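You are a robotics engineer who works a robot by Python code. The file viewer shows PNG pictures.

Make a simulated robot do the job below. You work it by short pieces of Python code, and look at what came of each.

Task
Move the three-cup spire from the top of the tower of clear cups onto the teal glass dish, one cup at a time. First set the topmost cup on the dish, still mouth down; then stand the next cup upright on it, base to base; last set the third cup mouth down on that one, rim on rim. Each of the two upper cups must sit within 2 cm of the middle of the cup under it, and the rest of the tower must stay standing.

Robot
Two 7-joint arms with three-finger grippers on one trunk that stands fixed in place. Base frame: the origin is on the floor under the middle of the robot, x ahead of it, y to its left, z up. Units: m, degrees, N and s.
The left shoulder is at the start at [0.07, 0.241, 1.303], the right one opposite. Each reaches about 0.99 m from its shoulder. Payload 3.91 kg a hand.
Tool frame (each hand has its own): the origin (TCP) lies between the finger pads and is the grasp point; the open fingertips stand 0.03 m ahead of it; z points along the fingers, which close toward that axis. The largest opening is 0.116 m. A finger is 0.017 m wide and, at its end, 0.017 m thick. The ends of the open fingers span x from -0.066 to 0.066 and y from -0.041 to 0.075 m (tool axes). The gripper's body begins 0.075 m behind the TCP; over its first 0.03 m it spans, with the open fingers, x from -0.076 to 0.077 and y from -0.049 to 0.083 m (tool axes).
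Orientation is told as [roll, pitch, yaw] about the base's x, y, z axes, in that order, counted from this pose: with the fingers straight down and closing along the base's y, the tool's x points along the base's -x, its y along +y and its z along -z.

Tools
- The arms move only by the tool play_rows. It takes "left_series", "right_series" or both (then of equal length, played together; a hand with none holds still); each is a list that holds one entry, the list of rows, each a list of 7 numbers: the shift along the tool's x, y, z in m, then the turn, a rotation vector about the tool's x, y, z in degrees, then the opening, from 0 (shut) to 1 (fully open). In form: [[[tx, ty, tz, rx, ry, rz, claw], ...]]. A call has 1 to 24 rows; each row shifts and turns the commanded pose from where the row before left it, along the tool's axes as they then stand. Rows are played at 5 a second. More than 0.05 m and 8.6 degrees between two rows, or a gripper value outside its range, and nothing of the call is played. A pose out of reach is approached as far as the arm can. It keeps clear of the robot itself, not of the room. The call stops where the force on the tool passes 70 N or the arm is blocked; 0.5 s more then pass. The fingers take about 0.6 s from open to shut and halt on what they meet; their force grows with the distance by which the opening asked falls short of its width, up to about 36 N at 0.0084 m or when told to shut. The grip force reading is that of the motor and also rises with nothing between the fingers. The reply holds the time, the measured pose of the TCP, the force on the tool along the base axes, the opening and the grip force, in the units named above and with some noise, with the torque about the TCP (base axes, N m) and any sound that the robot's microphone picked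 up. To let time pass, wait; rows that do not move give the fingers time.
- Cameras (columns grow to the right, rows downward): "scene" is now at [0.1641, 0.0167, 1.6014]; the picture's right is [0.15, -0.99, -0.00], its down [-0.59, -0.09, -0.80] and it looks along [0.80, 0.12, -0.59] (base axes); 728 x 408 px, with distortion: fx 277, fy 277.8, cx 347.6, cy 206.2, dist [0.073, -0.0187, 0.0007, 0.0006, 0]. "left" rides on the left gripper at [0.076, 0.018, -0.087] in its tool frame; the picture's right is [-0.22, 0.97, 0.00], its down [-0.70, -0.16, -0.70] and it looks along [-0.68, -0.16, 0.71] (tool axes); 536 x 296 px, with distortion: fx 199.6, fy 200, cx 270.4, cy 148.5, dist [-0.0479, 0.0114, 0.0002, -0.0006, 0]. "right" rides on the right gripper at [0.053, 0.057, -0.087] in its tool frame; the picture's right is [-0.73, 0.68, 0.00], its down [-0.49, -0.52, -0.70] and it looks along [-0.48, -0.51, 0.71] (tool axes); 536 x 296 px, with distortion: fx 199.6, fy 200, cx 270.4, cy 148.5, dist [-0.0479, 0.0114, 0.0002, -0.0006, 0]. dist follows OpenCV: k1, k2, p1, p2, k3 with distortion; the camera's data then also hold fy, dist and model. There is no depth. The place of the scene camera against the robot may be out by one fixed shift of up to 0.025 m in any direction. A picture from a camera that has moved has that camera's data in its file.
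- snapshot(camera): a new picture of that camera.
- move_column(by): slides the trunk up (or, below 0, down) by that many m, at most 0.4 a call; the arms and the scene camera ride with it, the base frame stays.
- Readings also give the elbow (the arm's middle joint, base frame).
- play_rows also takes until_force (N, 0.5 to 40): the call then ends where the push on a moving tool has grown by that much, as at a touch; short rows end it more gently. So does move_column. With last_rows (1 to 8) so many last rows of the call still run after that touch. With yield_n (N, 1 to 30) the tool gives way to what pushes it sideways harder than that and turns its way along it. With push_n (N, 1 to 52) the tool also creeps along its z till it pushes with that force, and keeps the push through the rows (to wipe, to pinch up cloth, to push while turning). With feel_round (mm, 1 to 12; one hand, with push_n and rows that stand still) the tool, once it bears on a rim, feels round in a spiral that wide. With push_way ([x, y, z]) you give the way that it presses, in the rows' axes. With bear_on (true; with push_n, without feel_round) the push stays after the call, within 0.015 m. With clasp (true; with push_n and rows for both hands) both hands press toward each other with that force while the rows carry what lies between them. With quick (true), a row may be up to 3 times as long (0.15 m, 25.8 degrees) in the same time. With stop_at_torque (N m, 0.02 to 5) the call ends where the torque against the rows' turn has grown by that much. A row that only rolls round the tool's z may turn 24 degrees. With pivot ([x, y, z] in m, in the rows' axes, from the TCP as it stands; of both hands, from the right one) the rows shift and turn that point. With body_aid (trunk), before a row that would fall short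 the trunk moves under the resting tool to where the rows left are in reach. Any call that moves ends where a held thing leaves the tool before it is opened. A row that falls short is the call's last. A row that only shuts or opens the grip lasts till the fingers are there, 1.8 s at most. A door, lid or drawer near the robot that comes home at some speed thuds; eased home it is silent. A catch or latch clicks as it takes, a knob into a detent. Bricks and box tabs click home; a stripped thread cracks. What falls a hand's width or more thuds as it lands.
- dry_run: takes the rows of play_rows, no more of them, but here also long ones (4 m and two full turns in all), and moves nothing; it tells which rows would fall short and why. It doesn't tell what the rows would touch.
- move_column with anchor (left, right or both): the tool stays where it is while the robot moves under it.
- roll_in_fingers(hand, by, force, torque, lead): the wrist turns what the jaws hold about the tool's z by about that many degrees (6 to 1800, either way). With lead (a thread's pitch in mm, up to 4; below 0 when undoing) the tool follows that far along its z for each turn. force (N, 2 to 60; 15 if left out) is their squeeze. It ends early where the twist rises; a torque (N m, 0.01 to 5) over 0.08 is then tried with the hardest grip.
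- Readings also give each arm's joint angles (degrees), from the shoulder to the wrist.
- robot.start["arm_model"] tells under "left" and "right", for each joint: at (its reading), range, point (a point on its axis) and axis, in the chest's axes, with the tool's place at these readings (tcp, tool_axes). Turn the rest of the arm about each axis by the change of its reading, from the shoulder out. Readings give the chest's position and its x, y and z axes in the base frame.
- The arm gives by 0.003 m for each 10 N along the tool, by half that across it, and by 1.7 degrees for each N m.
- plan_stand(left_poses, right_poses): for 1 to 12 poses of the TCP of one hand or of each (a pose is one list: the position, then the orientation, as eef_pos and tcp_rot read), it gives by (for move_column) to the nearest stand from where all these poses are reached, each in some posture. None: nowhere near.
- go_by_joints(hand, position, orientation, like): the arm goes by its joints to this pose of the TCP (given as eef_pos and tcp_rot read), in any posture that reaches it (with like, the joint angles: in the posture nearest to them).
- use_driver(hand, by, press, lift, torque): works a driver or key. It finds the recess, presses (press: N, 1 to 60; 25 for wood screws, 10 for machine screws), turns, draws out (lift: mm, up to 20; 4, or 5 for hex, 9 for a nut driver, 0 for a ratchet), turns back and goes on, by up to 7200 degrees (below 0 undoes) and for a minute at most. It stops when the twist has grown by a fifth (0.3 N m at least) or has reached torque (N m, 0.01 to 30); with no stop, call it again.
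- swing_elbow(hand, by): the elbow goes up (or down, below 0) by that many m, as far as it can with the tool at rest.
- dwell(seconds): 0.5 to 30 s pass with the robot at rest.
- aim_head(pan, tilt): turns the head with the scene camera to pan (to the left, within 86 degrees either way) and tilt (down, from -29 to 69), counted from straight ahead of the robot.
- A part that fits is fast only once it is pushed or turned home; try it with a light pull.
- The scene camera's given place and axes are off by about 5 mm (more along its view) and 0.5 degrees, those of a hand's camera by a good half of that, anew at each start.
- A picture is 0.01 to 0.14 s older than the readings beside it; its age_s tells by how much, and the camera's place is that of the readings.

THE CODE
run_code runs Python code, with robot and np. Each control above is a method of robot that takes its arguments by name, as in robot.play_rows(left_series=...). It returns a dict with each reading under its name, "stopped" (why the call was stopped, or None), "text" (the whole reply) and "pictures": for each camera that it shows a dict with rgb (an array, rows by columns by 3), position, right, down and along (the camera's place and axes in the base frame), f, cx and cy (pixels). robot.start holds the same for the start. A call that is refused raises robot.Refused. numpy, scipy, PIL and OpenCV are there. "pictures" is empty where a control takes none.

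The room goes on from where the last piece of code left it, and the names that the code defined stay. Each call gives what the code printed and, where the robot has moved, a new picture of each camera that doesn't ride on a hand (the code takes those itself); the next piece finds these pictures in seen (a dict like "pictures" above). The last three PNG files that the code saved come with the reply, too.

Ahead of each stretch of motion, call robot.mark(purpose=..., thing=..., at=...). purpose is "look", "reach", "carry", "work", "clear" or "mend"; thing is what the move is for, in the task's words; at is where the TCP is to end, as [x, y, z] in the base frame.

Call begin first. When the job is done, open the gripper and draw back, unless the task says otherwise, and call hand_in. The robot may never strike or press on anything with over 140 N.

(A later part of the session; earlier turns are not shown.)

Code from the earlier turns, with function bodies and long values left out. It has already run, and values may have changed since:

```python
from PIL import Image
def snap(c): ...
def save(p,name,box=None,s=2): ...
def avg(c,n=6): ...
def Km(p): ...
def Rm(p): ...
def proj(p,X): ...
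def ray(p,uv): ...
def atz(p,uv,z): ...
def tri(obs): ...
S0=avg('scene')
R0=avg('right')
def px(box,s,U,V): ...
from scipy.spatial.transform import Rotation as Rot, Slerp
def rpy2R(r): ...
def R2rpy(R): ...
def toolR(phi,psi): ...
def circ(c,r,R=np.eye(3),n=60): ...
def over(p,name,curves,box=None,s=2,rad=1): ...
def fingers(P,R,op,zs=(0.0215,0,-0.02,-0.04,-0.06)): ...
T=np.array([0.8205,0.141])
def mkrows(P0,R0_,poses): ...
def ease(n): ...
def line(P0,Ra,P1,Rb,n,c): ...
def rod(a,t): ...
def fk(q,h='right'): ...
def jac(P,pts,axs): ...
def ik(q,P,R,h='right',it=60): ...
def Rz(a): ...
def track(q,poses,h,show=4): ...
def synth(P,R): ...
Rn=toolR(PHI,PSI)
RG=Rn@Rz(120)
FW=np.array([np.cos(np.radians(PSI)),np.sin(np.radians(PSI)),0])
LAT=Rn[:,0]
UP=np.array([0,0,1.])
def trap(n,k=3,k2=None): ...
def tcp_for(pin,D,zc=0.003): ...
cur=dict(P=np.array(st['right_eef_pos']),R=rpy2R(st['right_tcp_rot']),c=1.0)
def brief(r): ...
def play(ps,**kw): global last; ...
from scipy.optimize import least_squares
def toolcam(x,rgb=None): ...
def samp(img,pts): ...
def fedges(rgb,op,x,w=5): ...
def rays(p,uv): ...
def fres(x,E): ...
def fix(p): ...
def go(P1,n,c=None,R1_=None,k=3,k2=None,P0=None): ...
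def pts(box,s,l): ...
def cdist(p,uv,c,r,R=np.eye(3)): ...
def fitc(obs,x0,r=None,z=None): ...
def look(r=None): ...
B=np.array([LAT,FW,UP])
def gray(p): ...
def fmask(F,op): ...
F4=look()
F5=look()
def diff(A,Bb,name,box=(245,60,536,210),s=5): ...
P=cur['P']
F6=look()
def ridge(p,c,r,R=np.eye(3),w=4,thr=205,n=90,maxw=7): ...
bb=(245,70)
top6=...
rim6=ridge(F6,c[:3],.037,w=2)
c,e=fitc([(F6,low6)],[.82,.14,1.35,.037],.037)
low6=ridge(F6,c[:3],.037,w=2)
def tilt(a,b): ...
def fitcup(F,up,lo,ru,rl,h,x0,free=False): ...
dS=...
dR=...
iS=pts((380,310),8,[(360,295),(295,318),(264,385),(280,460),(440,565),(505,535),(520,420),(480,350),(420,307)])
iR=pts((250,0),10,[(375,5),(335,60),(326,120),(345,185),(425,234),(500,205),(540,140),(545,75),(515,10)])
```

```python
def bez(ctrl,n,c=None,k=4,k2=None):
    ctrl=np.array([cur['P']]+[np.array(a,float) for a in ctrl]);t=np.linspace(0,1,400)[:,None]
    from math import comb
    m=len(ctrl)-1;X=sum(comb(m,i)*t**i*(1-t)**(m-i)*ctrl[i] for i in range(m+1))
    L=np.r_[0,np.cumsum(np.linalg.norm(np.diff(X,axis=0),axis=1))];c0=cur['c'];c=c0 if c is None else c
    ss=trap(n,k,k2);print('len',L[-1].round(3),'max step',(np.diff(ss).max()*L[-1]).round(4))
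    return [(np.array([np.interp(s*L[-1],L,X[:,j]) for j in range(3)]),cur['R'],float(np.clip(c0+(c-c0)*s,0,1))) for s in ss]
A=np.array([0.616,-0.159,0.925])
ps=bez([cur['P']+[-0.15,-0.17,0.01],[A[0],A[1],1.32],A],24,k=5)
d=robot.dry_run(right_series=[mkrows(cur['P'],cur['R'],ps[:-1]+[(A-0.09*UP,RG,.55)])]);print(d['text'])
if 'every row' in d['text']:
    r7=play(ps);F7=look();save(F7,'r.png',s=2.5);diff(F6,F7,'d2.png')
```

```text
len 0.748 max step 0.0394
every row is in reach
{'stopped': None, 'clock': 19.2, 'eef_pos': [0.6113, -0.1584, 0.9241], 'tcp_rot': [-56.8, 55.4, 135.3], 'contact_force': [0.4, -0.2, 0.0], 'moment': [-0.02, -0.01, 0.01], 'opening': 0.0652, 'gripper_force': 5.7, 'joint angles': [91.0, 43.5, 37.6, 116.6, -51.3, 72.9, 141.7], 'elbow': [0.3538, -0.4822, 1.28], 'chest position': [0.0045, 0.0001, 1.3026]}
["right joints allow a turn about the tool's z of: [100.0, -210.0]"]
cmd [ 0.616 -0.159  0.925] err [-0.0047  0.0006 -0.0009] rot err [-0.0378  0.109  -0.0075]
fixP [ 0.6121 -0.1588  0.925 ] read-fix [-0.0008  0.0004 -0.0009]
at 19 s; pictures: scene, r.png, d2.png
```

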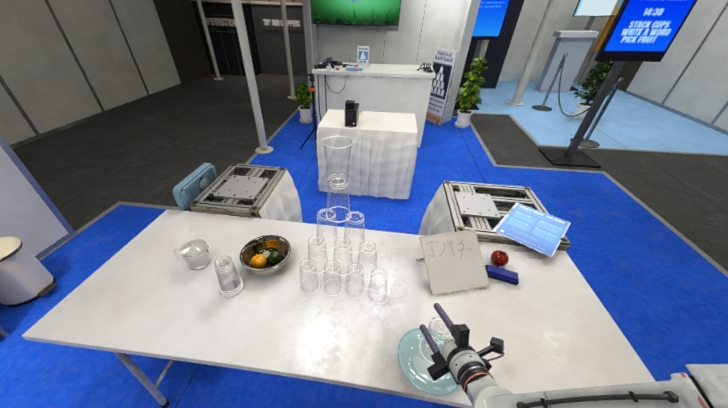

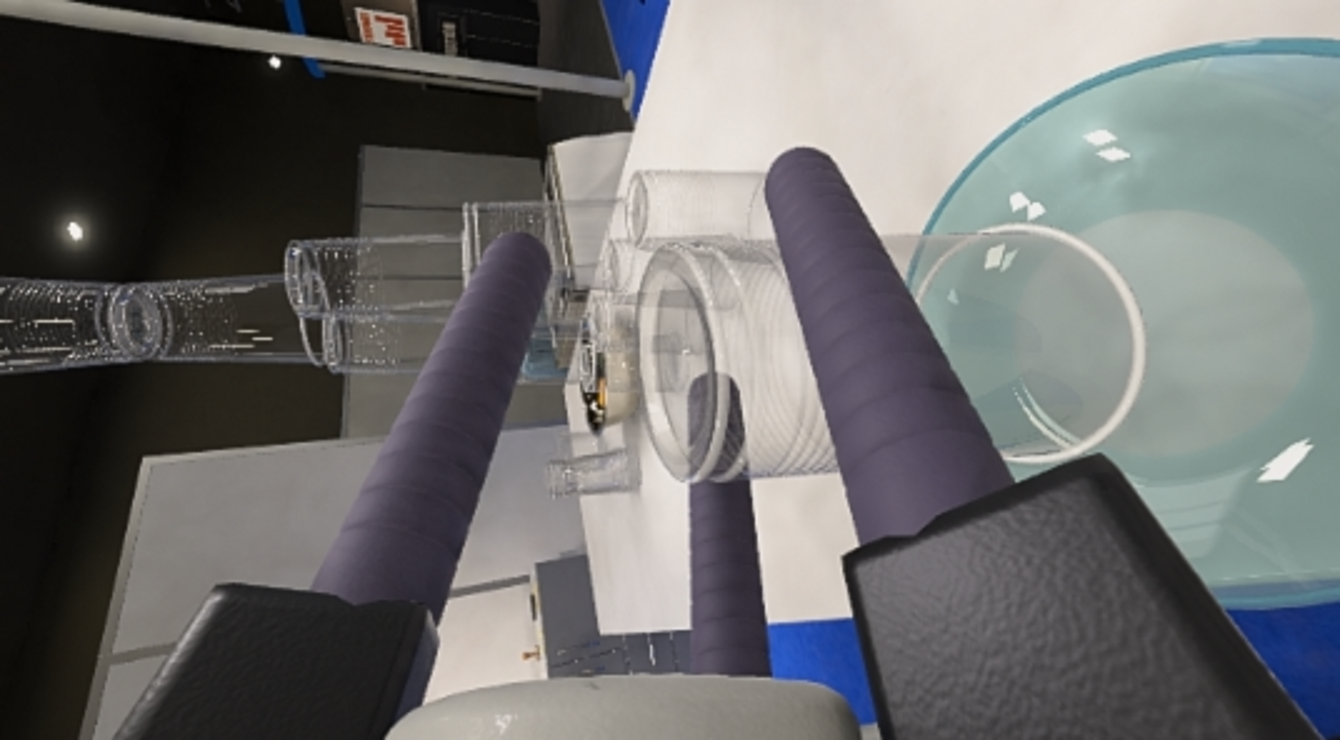

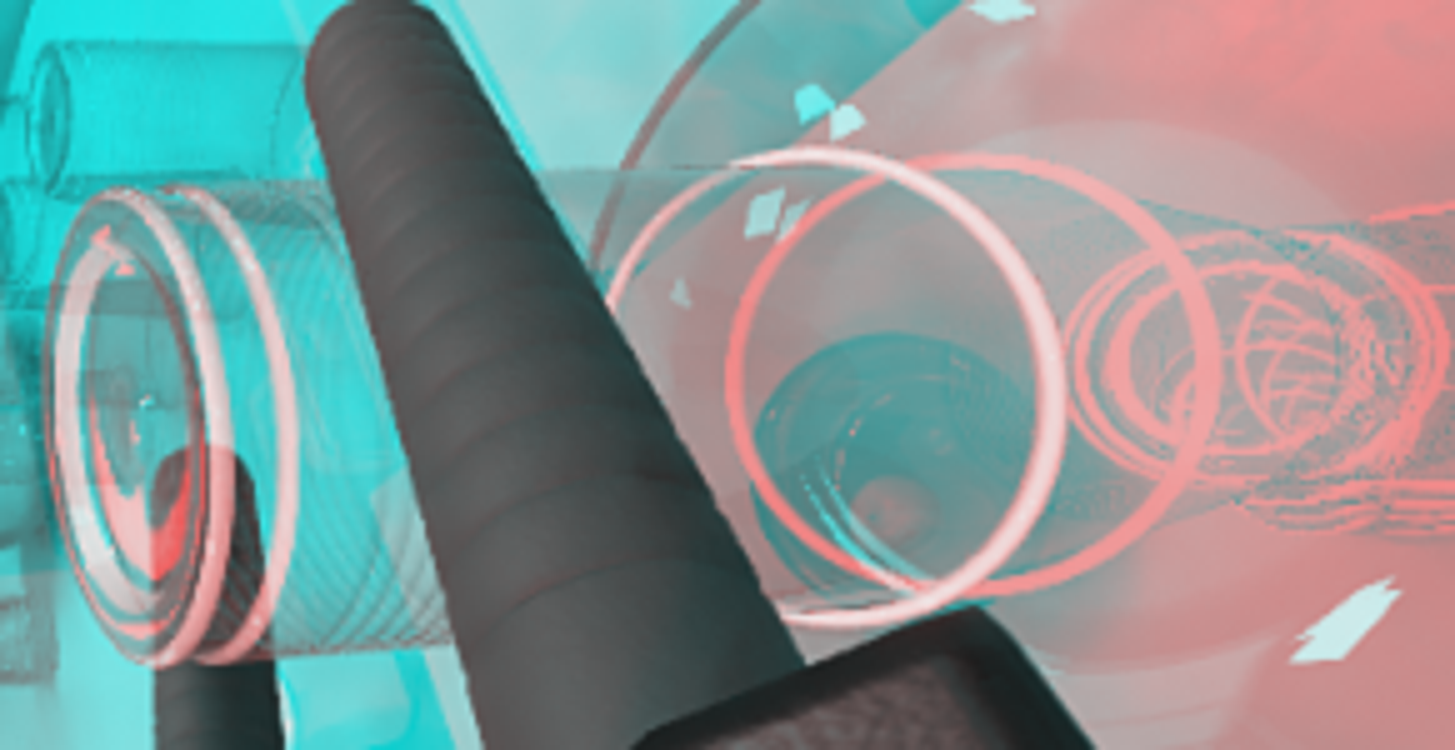

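```python
d7=pts((0,0),2.5,[(912,262),(945,195),(1000,135),(1070,88),(1150,55),(1230,40),(1320,38),(1240,609),(1320,601)])
i7=pts((245,60),5,[(950,172),(1020,133),(1110,121),(1210,138),(1300,188),(1350,555),(1250,628),(1110,670)])
print('rim',fitc([(F7,d7),(fix(R0),dR)],[.6,-.16,.75,.09]));print('in',fitc([(F7,i7),(fix(R0),iR)],[.6,-.16,.74,.046]))
for rr in (.045,.046,.047):print(fitc([(F7,i7)],[.6,-.16,.74,.046],rr))
print('cup rim now',F7['P']+B.T@[0.001,-0.0043,-0.1108])
```

```text
rim (array([ 0.6097, -0.159 ,  0.7605,  0.0925]), 0.28)
in (array([ 0.6034, -0.1592,  0.7514,  0.0482]), 1.21)
(array([ 0.6005, -0.1656,  0.7662,  0.045 ]), 1.41)
(array([ 0.6013, -0.1636,  0.7618,  0.046 ]), 1.41)
(array([ 0.6022, -0.1617,  0.7573,  0.047 ]), 1.41)
cup rim now [ 0.6077 -0.1591  0.8142]
at 19 s; pictures: none, as the robot has not moved
```

```python
over(F7,'r.png',[circ([.6097,-.159,.742],.0457),circ([.6097,-.159,.7605],.0925)],(356,60,536,210),7,1.5)
```

```text
at 19 s; pictures: r.png
```

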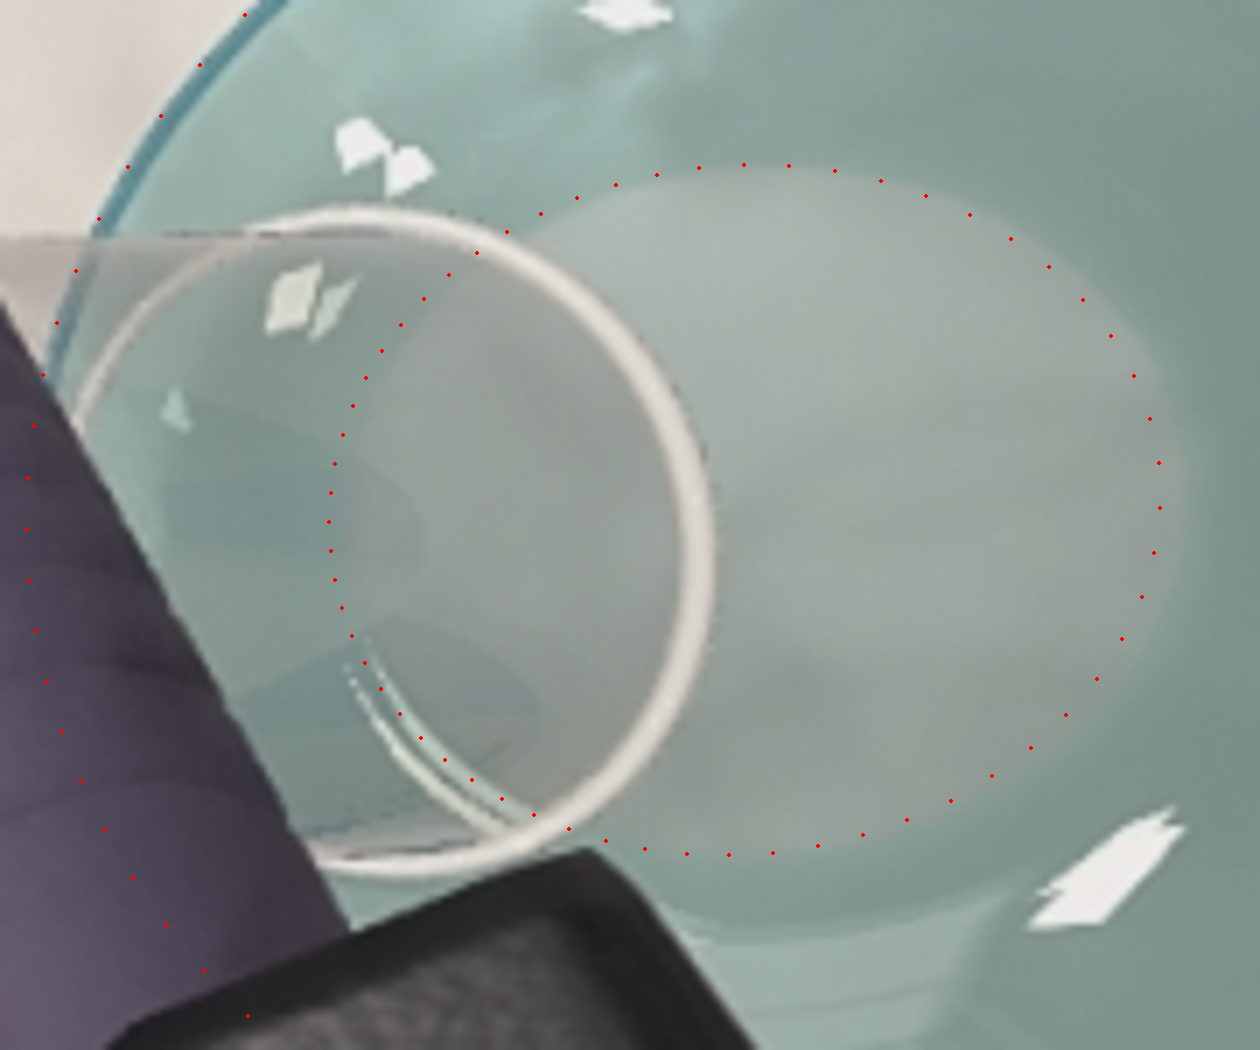

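```python
r=play(go(cur['P']+[0.001,-0.0005,-0.059],7))
r8=play(go(cur['P']-0.024*UP,22,k=.5),until_force=1.5)
F8=look();save(F8,'r.png',s=2.5);diff(F7,F8,'d2.png')
```

```text
{'stopped': None, 'clock': 20.9, 'eef_pos': [0.6134, -0.1598, 0.8678], 'tcp_rot': [-56.8, 55.4, 135.1], 'contact_force': [0.5, -0.4, -0.1], 'moment': [-0.01, -0.02, 0.01], 'opening': 0.0652, 'gripper_force': 6.2, 'joint angles': [83.4, 39.7, 38.1, 108.7, -56.1, 74.5, 145.6], 'elbow': [0.3632, -0.4622, 1.246], 'chest position': [0.0046, 0.0001, 1.3026]}
["right joints allow a turn about the tool's z of: [30.0, -360.0]"]
cmd [ 0.617  -0.1595  0.866 ] err [-0.0036 -0.0003  0.0018] rot err [-0.0376  0.1091 -0.2075]
{'stopped': "stopped in row 11 (right hand): the force on the tool changed by as much as was asked; the commanded pose now lies on the row's line, as far along as the tool got", 'clock': 23.6, 'eef_pos': [0.6135, -0.1585, 0.8556], 'tcp_rot': [-56.8, 55.4, 135.3], 'contact_force': [0.0, 0.0, 1.0], 'moment': [0.05, 0.03, 0.01], 'opening': 0.0652, 'gripper_force': 5.6, 'joint angles': [82.1, 38.9, 38.2, 107.0, -56.8, 74.6, 146.5], 'elbow': [0.3656, -0.4566, 1.2389], 'chest position': [0.0045, 0.0002, 1.3026]}
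["right joints allow a turn about the tool's z of: [30.0, -360.0]", "stopped in row 11 (right hand): the force on the tool changed by as much as was asked; the commanded pose now lies on the row's line, as far along as the tool got"]
cmd [ 0.617  -0.1595  0.842 ] err [-0.0035  0.001   0.0136] rot err [-0.0378  0.109  -0.0075]
fixP [ 0.6124 -0.1593  0.8565] read-fix [ 0.0011  0.0008 -0.0009]
at 24 s; pictures: scene, r.png, d2.png
```

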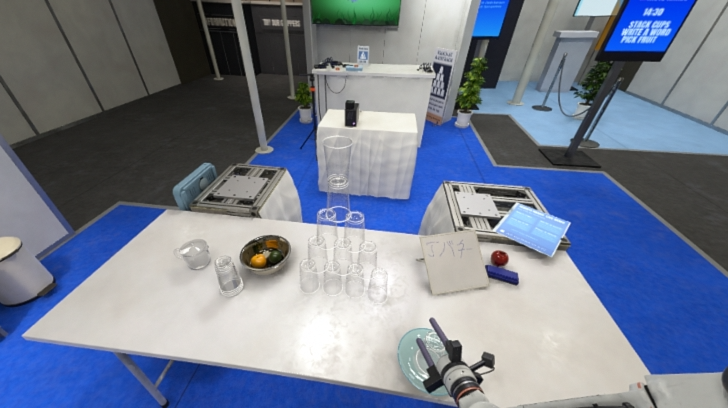

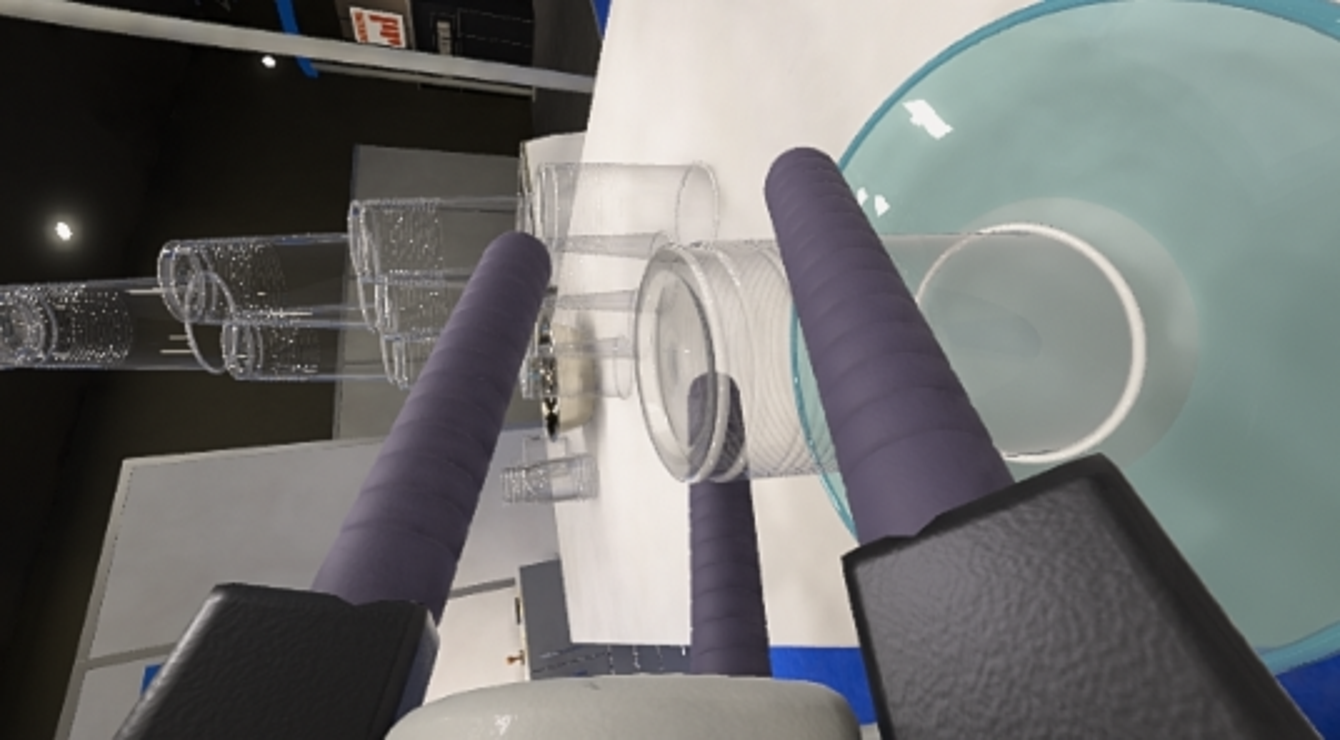

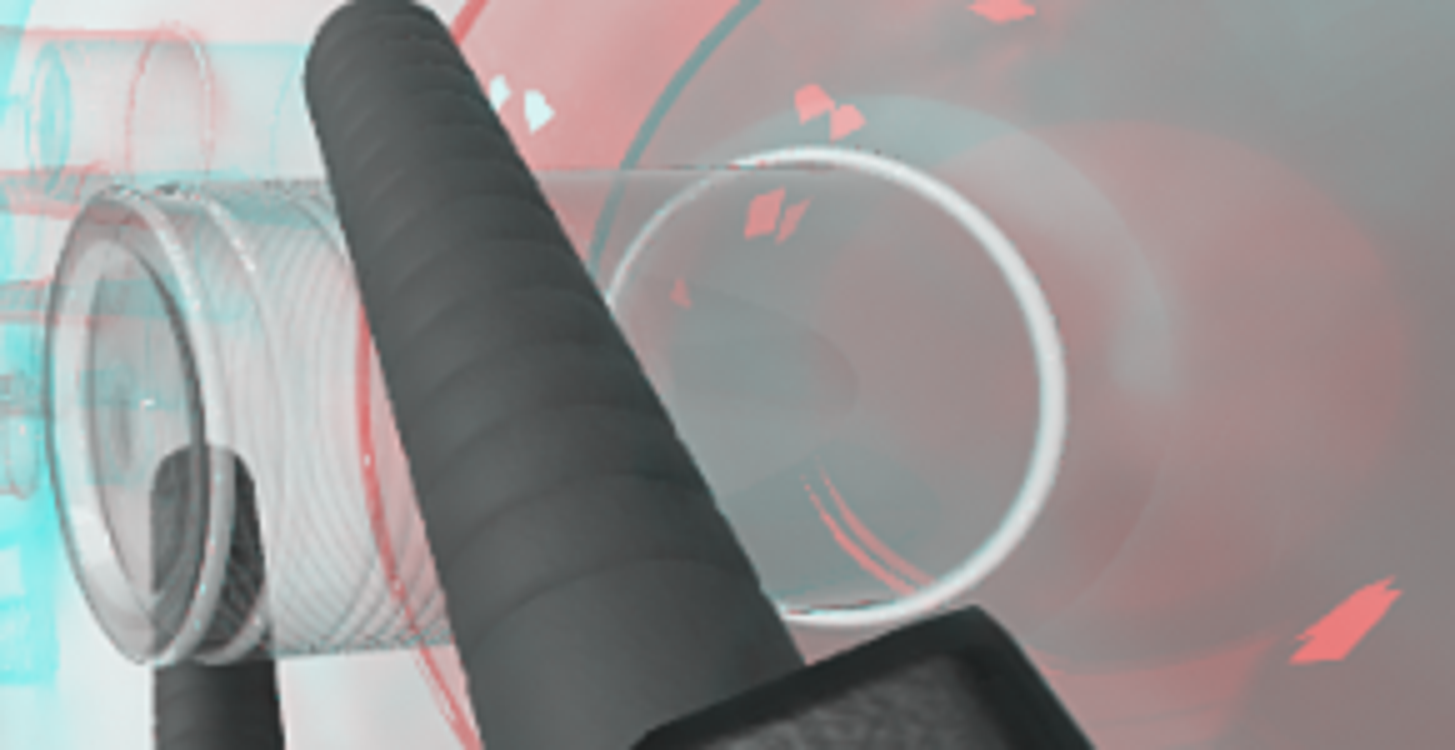

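```python
cur['P']=np.array([0.617,-0.1595,0.855]);P=cur['P']
robot.mark(purpose='clear',thing='first cup on the dish',at=(P-0.09*Rn[:,2]).tolist())
r9=play([(P,RG,c) for c in (0.58,0.61,0.66,0.8,1.0)])
F9=look();diff(F8,F9,'d2.png');over(F9,'r.png',[],(245,70,485,210),5.6)
```

```text
{'stopped': None, 'clock': 25.8, 'eef_pos': [0.613, -0.1586, 0.8562], 'tcp_rot': [-57.0, 55.2, 135.1], 'contact_force': [-0.2, -0.1, 0.0], 'mean force': [-0.18, 0.14, 0.08], 'moment': [0.01, 0.04, -0.02], 'opening': 0.1158, 'gripper_force': 0.1, 'joint angles': [82.1, 39.0, 38.3, 107.1, -56.9, 74.6, 146.6], 'elbow': [0.3656, -0.4566, 1.2389], 'chest position': [0.0046, 0.0001, 1.3026]}
["right joints allow a turn about the tool's z of: [30.0, -360.0]"]
cmd [ 0.617  -0.1595  0.855 ] err [-0.004   0.0009  0.0012] rot err [ 0.1839  0.1707 -0.0429]
fixP [ 0.6134 -0.1594  0.8564] read-fix [-0.0004  0.0008 -0.0002]
at 26 s; pictures: scene, d2.png, r.png
```

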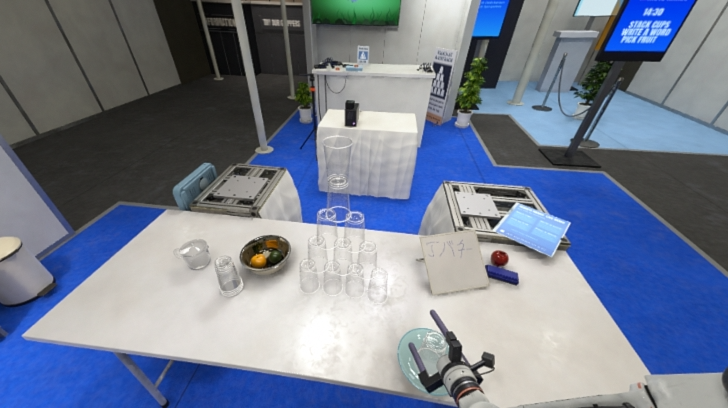

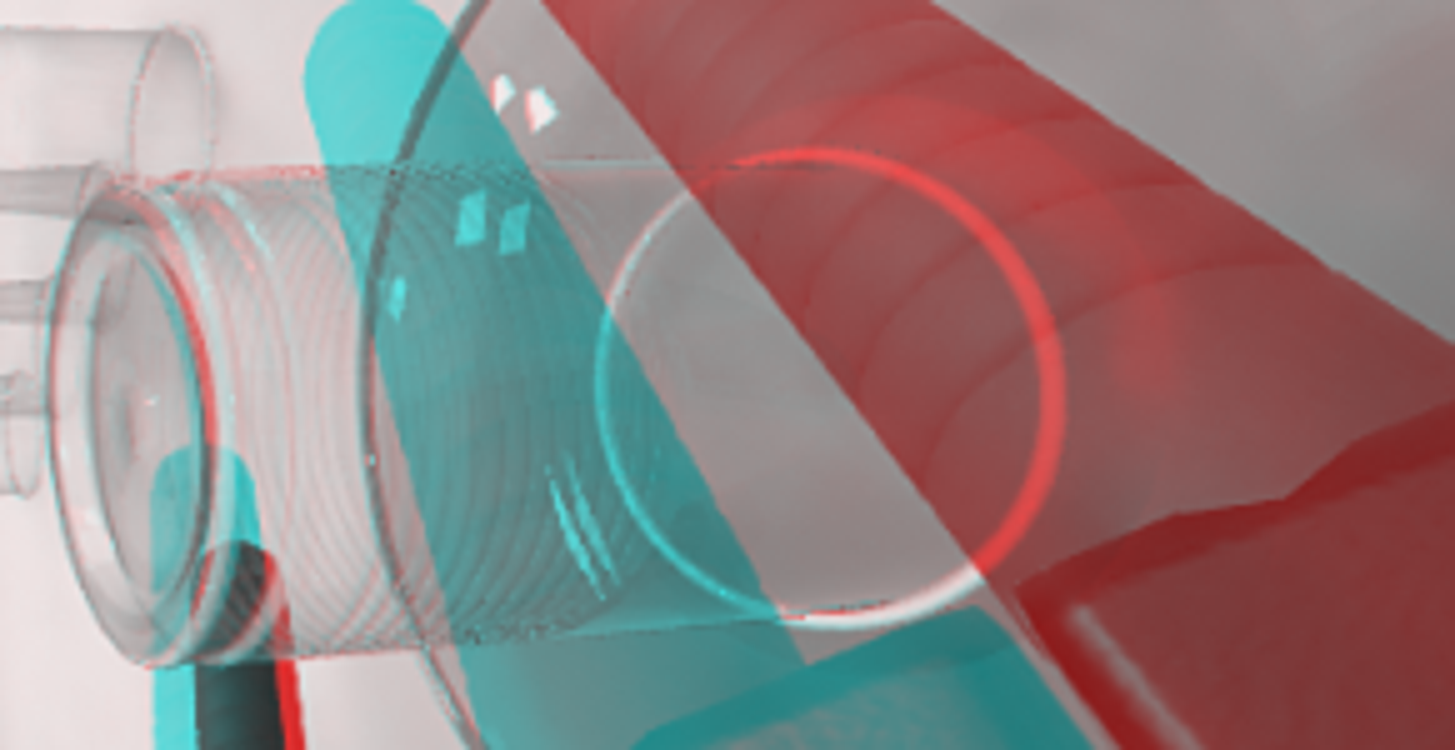

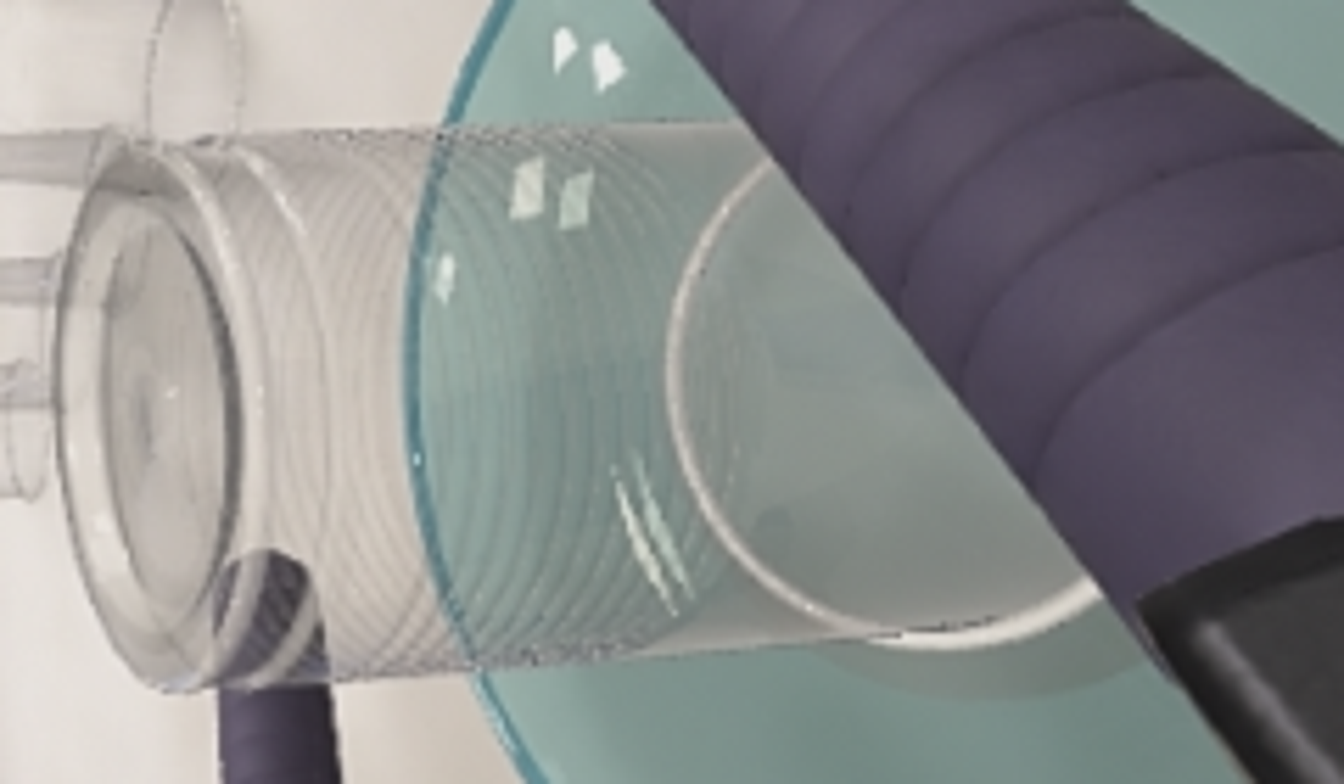

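```python
top9=pts(bb,5.6,[(140,142),(95,175),(66,255),(55,380),(66,520),(112,640),(178,694),(230,655),(261,560),(269,440),(250,295),(203,186)])
rim9=pts(bb,5.6,[(760,172),(708,240),(680,310),(672,385),(688,470),(730,545),(805,607),(940,641),(1010,630),(1075,597)])
print('cup1 on dish',fitcup(F9,top9,rim9,.0277,.0368,.1135,[.61,-.16,.745]))
G2=tcp_for([0.8205,0.1415,1.287],0.067)+[0.003,0,0]
W=G2-0.11*Rn[:,2]
robot.mark(purpose='reach',thing='second cup of the spire (upright)',at=G2.tolist())
ps=bez([cur['P']+0.25*UP-0.03*FW,W-0.16*Rn[:,2],W],22,k=4,k2=3)
print('clear',min(np.hypot(*(np.vstack(fingers(P,R,.116))[:,:2]-T).T).min() for P,R,c in ps))
d=robot.dry_run(right_series=[mkrows(cur['P'],cur['R'],ps+[(G2,RG,1)])]);print(d['text'])
if 'every row' in d['text']:
    r=play(ps);F10=look()
    if np.linalg.norm(F10['P']-W)<0.007:
        r=play(go(G2-0.03*Rn[:,2],7));F11=look()
        over(F11,'r.png',[circ([.8205,.142,1.3165],.037)],(230,50,490,200),5.2,1.5)
    over(F10,'r0.png',[circ([.8205,.142,1.3165],.037)],(230,10,430,130),6,1.5)
```

```text
cup1 on dish (array([ 0.6095, -0.16  ,  0.7448, -0.1056,  0.2702]), 0.19, array([ 0.0006, -0.0038, -0.1116]), array([ 0.0001, -0.004 ,  0.0019]))
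len 0.646 max step 0.0349
clear 0.053338304957710005
every row is in reach
{'stopped': None, 'clock': 31.1, 'eef_pos': [0.7236, 0.1109, 1.3455], 'tcp_rot': [-57.0, 55.2, 135.2], 'contact_force': [-0.3, 1.0, 0.2], 'moment': [-0.01, -0.01, 0.03], 'opening': 0.1158, 'gripper_force': 0.2, 'joint angles': [124.7, 15.0, 67.7, 99.3, 26.5, 62.8, 109.1], 'elbow': [0.3769, -0.3067, 1.5005], 'chest position': [0.0043, -0.0001, 1.3043]}
["right joints allow a turn about the tool's z of: [140.0, -150.0]"]
cmd [0.7279 0.1123 1.345 ] err [-0.0043 -0.0014  0.0005] rot err [0.1838 0.1709 0.0571]
fixP [0.7246 0.1116 1.3462] read-fix [-0.001  -0.0007 -0.0007]
{'stopped': None, 'clock': 32.9, 'eef_pos': [0.797, 0.1335, 1.321], 'tcp_rot': [-57.0, 55.2, 135.2], 'contact_force': [0.6, -1.1, -0.4], 'moment': [-0.02, -0.04, 0.01], 'opening': 0.1158, 'gripper_force': 0.0, 'joint angles': [117.3, 9.0, 67.7, 83.7, 27.5, 55.3, 106.3], 'elbow': [0.4058, -0.2681, 1.4622], 'chest position': [0.0044, 0.0, 1.3043]}
["right joints allow a turn about the tool's z of: [140.0, -130.0]"]
cmd [0.8007 0.1345 1.3203] err [-0.0037 -0.001   0.0007] rot err [0.1838 0.1709 0.0571]
fixP [0.7971 0.1317 1.323 ] read-fix [-0.0001  0.0018 -0.002 ]
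at 33 s; pictures: scene, r.png, r0.png
```

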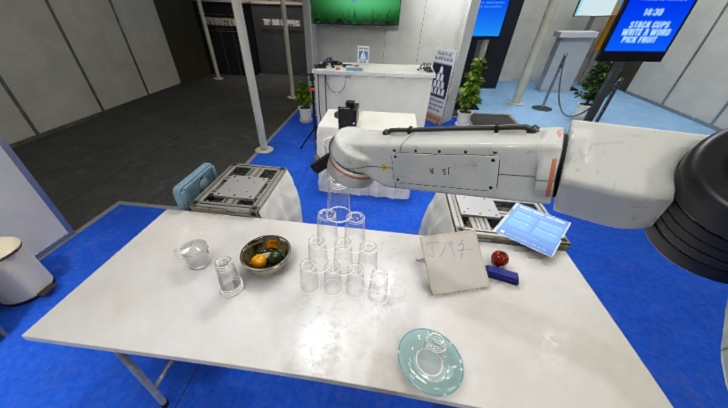

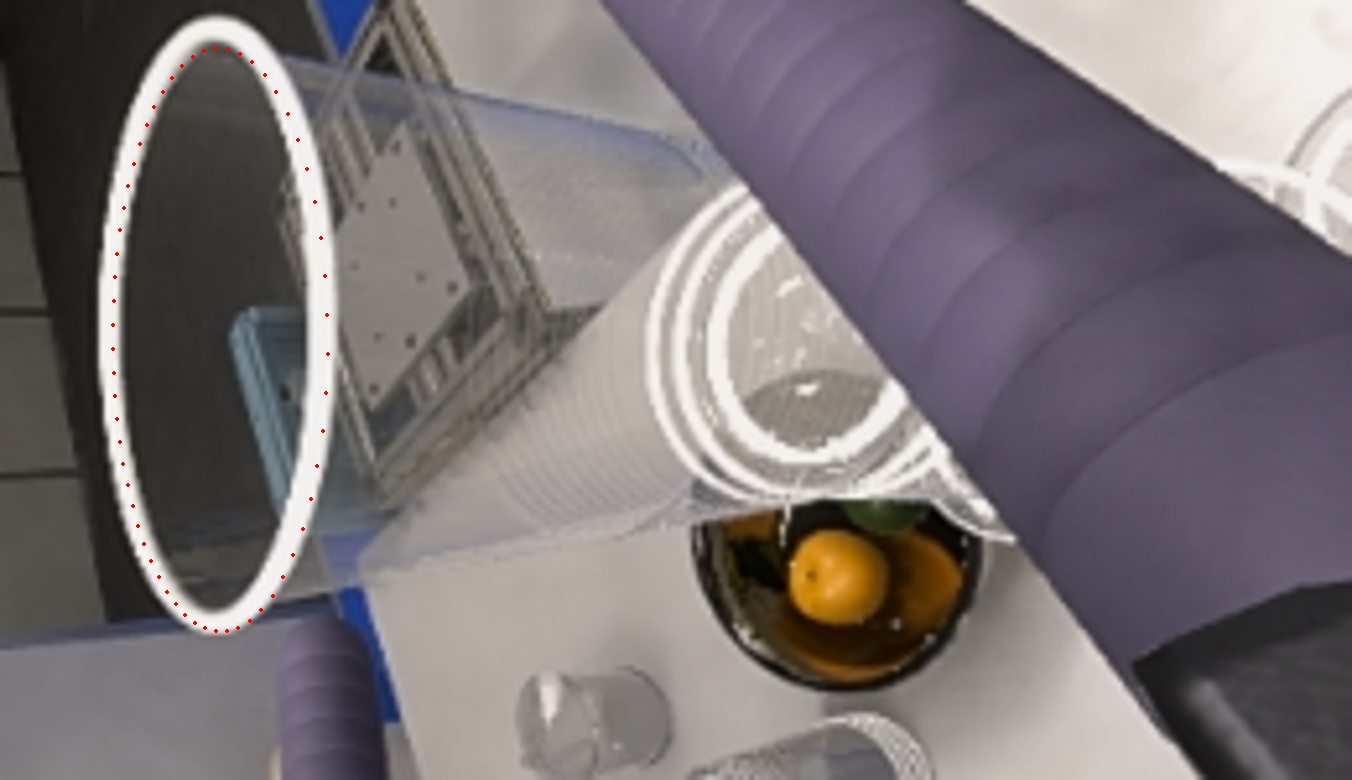

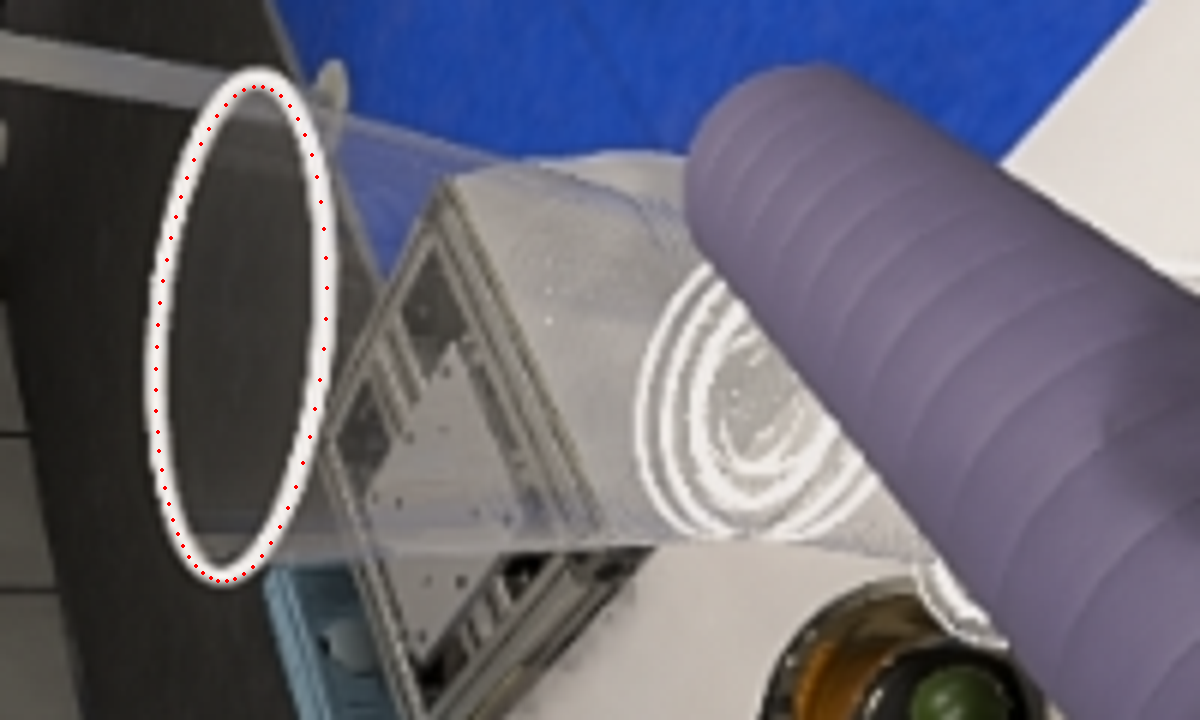

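```python
def autoring(F,c,r=.0368,w=4,**kw):
    c=np.array(c,float)
    for ww in (w,2,2):
        uv=ridge(F,c[:3],r,w=ww,**kw);c,e=fitc([(F,uv)],[*c[:3],r],r)
    return c[:3],uv,e
c10,u10,e=autoring(F10,[.8205,.142,1.3165]);print(c10,len(u10),e)
c11,u11,e=autoring(F11,[.8205,.141,1.3165]);print(c11,len(u11),e,B@(c11-F11['P']))
print(fitc([(F10,u10),(F11,u11)],[*c11,.037]),fitc([(F10,u10),(F11,u11),(F6,low6)],[*c11,.037]))
for rr in (.0364,.0368,.0372,.0376):
    c,e=fitc([(F11,u11)],[*c11,rr],rr);out=[]
    for uv in pts((230,50),5.2,[(310,59),(480,96),(660,135),(300,598),(350,588),(480,556)]):
        d=ray(F11,uv);o=F11['position'];t=((c[:2]-o[:2])@d[:2])/(d[:2]@d[:2]);X=o+t*d;out.append((round(1e3*(c[2]-X[2])),round(1e3*float(np.linalg.norm(X[:2]-c[:2])),1)))
    print(c,B@(c[:3]-F11['P']),out)
print('cup1 free',fitcup(F9,top9,rim9,.0277,.0368,.1135,[.61,-.16,.745],True))
```

```text
[0.8206 0.1408 1.317 ] 90 0.14
[0.8209 0.1397 1.3178] 90 0.21 [ 0.0006  0.0251 -0.0053]
(array([0.8232, 0.143 , 1.316 , 0.0378]), 0.36) (array([0.821 , 0.1413, 1.317 , 0.0369]), 0.64)
[0.82   0.1385 1.3183 0.0364] [-0.0002  0.024  -0.0047] [(12, 34.5), (38, 32.5), (70, 30.1), (12, 34.5), (19, 33.9), (41, 31.3)]
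[0.8209 0.1397 1.3178 0.0368] [ 0.0006  0.0251 -0.0053] [(12, 34.8), (38, 32.8), (71, 30.4), (12, 34.9), (19, 34.3), (41, 31.6)]
[0.8217 0.1408 1.3172 0.0372] [ 0.0014  0.0262 -0.0058] [(12, 35.2), (38, 33.2), (72, 30.8), (12, 35.3), (20, 34.6), (42, 32.0)]
[0.8225 0.1419 1.3167 0.0376] [ 0.0023  0.0273 -0.0063] [(12, 35.6), (39, 33.5), (73, 31.1), (12, 35.7), (20, 35.0), (42, 32.3)]
cup1 free (array([ 0.6108, -0.1584,  0.7412, -0.47  ,  0.4489,  0.1166,  0.038 ]), 0.18, array([ 0.0017, -0.0022, -0.1151]), array([ 0.0008, -0.0031,  0.0014]))
at 33 s; pictures: none, as the robot has not moved
```

```python
r=play(go(cur['P']+tcp_for(c11-0.03*UP,.0668)-F11['P'],5,c=0.79,k=2));F12=look()
c12,u12,e=autoring(F12,c11);print(c12,len(u12),e,B@(c12-F12['P']))
over(F12,'r.png',[circ(c12,.0368)],(220,65,490,225),5,1.5)
```

```text
{'stopped': None, 'clock': 34.2, 'eef_pos': [0.8247, 0.1431, 1.3092], 'tcp_rot': [-56.5, 55.4, 135.5], 'contact_force': [0.5, 1.0, 0.6], 'moment': [0.01, 0.0, -0.01], 'opening': 0.0936, 'gripper_force': 0.0, 'joint angles': [114.2, 5.9, 67.9, 76.4, 28.9, 52.1, 104.5], 'elbow': [0.4115, -0.2499, 1.4491], 'chest position': [0.0046, 0.0002, 1.3043]}
["right joints allow a turn about the tool's z of: [130.0, -120.0]"]
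cmd [0.8289 0.1438 1.3089] err [-0.0042 -0.0007  0.0003] rot err [-0.1591  0.2286 -0.0545]
fixP [0.825  0.1442 1.3099] read-fix [-0.0003 -0.0011 -0.0007]
[0.8208 0.1412 1.3166] 82 0.28 [-0.0017 -0.0049  0.0067]
at 34 s; pictures: scene, r.png
```

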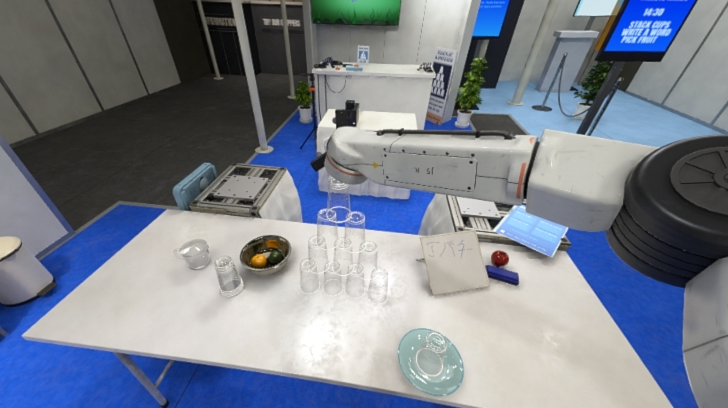

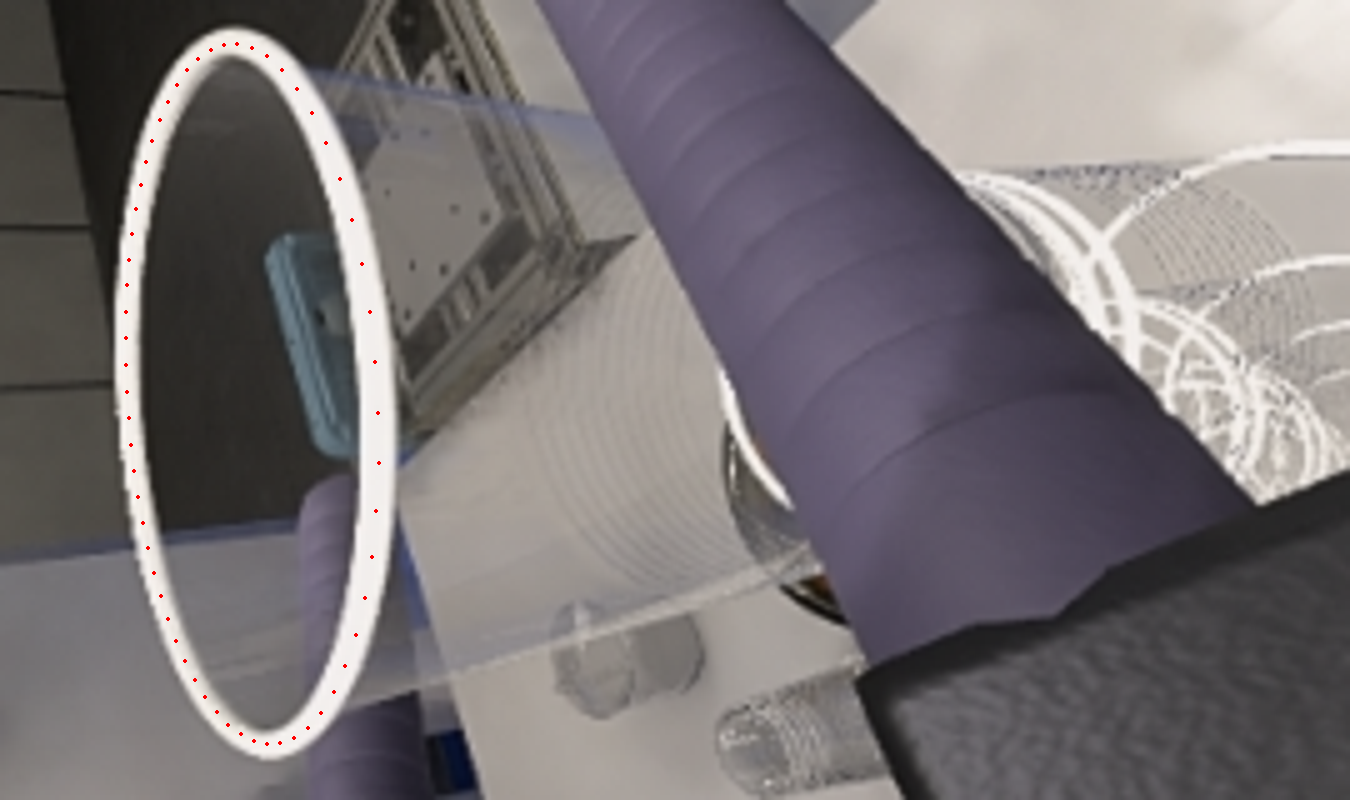

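```python
P=cur['P']-0.0022*LAT
r=play([(P,RG,c) for c in (0.79,0.76,0.73,0.70,0.67,0.638,0.638)]);F13=look()
c13,u13,e=autoring(F13,c12);print(c13,len(u13),e,B@(c13-F13['P']))
diff(F12,F13,'d2.png',(220,65,500,225))
```

```text
{'stopped': None, 'clock': 36.3, 'eef_pos': [0.8249, 0.143, 1.3091], 'tcp_rot': [-56.6, 55.7, 135.4], 'contact_force': [0.2, 0.4, 0.3], 'mean force': [0.17, 0.31, 0.02], 'moment': [0.01, 0.0, -0.01], 'opening': 0.0749, 'gripper_force': 5.7, 'joint angles': [114.2, 6.0, 67.8, 76.5, 28.6, 52.0, 104.5], 'elbow': [0.4144, -0.2521, 1.4436], 'chest position': [0.0046, 0.0002, 1.3043]}
["right joints allow a turn about the tool's z of: [130.0, -120.0]"]
cmd [0.8295 0.1417 1.3089] err [-0.0046  0.0013  0.0002] rot err [-0.3291 -0.0249 -0.0728]
fixP [0.8243 0.1427 1.3112] read-fix [ 0.0006  0.0003 -0.0021]
[0.8204 0.144  1.3182] 86 0.68 [ 0.0023 -0.0033  0.0069]
at 36 s; pictures: scene, d2.png
```

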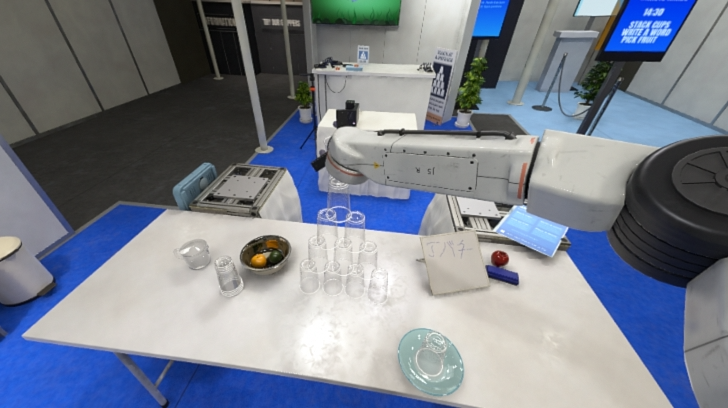

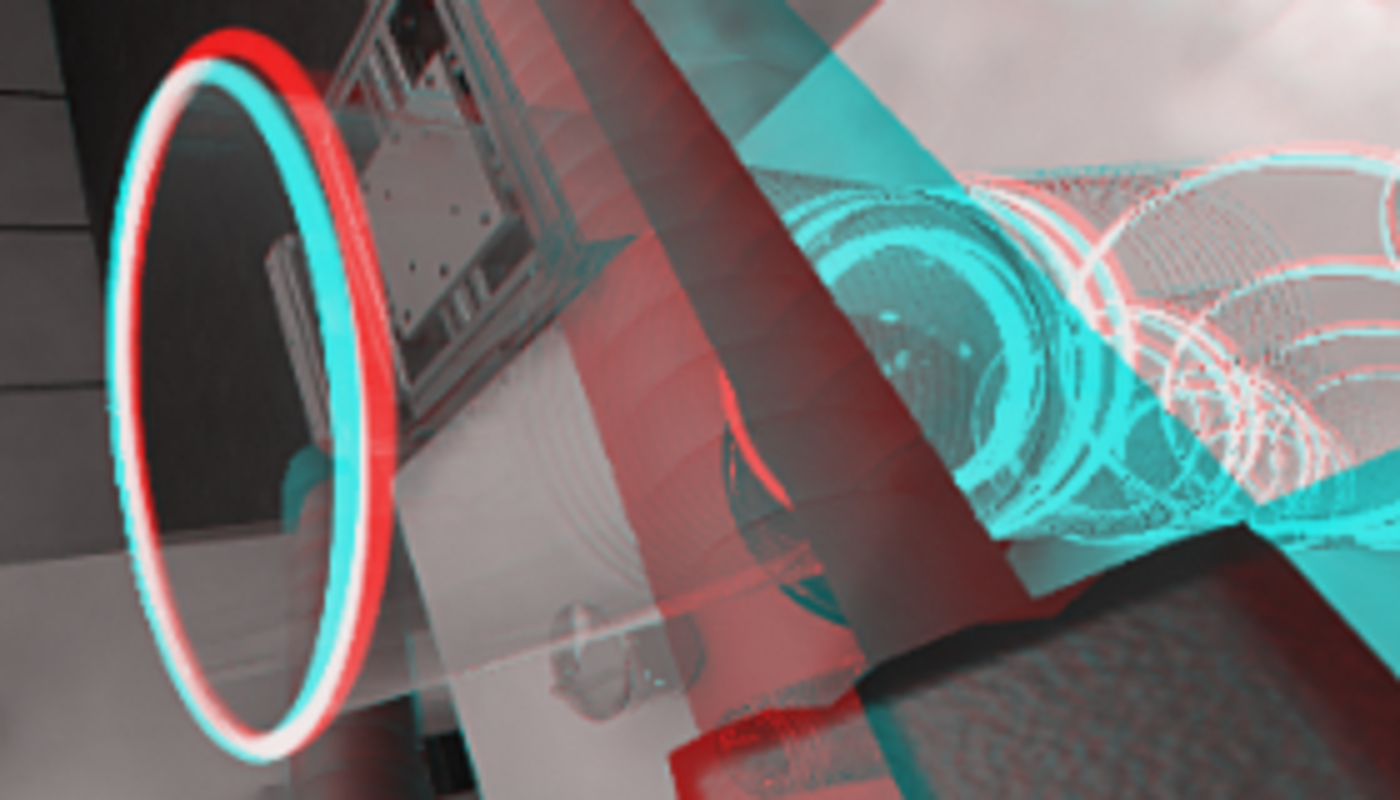

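```python
robot.mark(purpose='carry',thing='second cup, upright, onto the first cup on the dish',at=[0.614,-0.159,0.97])
r=play(go(cur['P']+0.035*UP,6));F14=look()
over(F14,'r.png',[],(220,65,500,225),5);over(F14,'r2.png',[],(355,85,536,190),8)
```

```text
{'stopped': None, 'clock': 37.9, 'eef_pos': [0.8273, 0.1421, 1.3445], 'tcp_rot': [-56.6, 55.7, 135.4], 'contact_force': [-0.9, -0.6, 0.2], 'moment': [0.0, -0.04, 0.01], 'opening': 0.0749, 'gripper_force': 6.1, 'joint angles': [117.4, 5.9, 68.1, 75.1, 34.4, 51.0, 101.0], 'elbow': [0.4036, -0.249, 1.4616], 'chest position': [0.0047, 0.0014, 1.3021]}
["right joints allow a turn about the tool's z of: [130.0, -130.0]"]
cmd [0.8295 0.1417 1.3439] err [-0.0022  0.0004  0.0006] rot err [-0.3291 -0.0249 -0.0728]
fixP [0.8266 0.1399 1.3458] read-fix [ 0.0007  0.0022 -0.0013]
at 38 s; pictures: scene, r.png, r2.png
```

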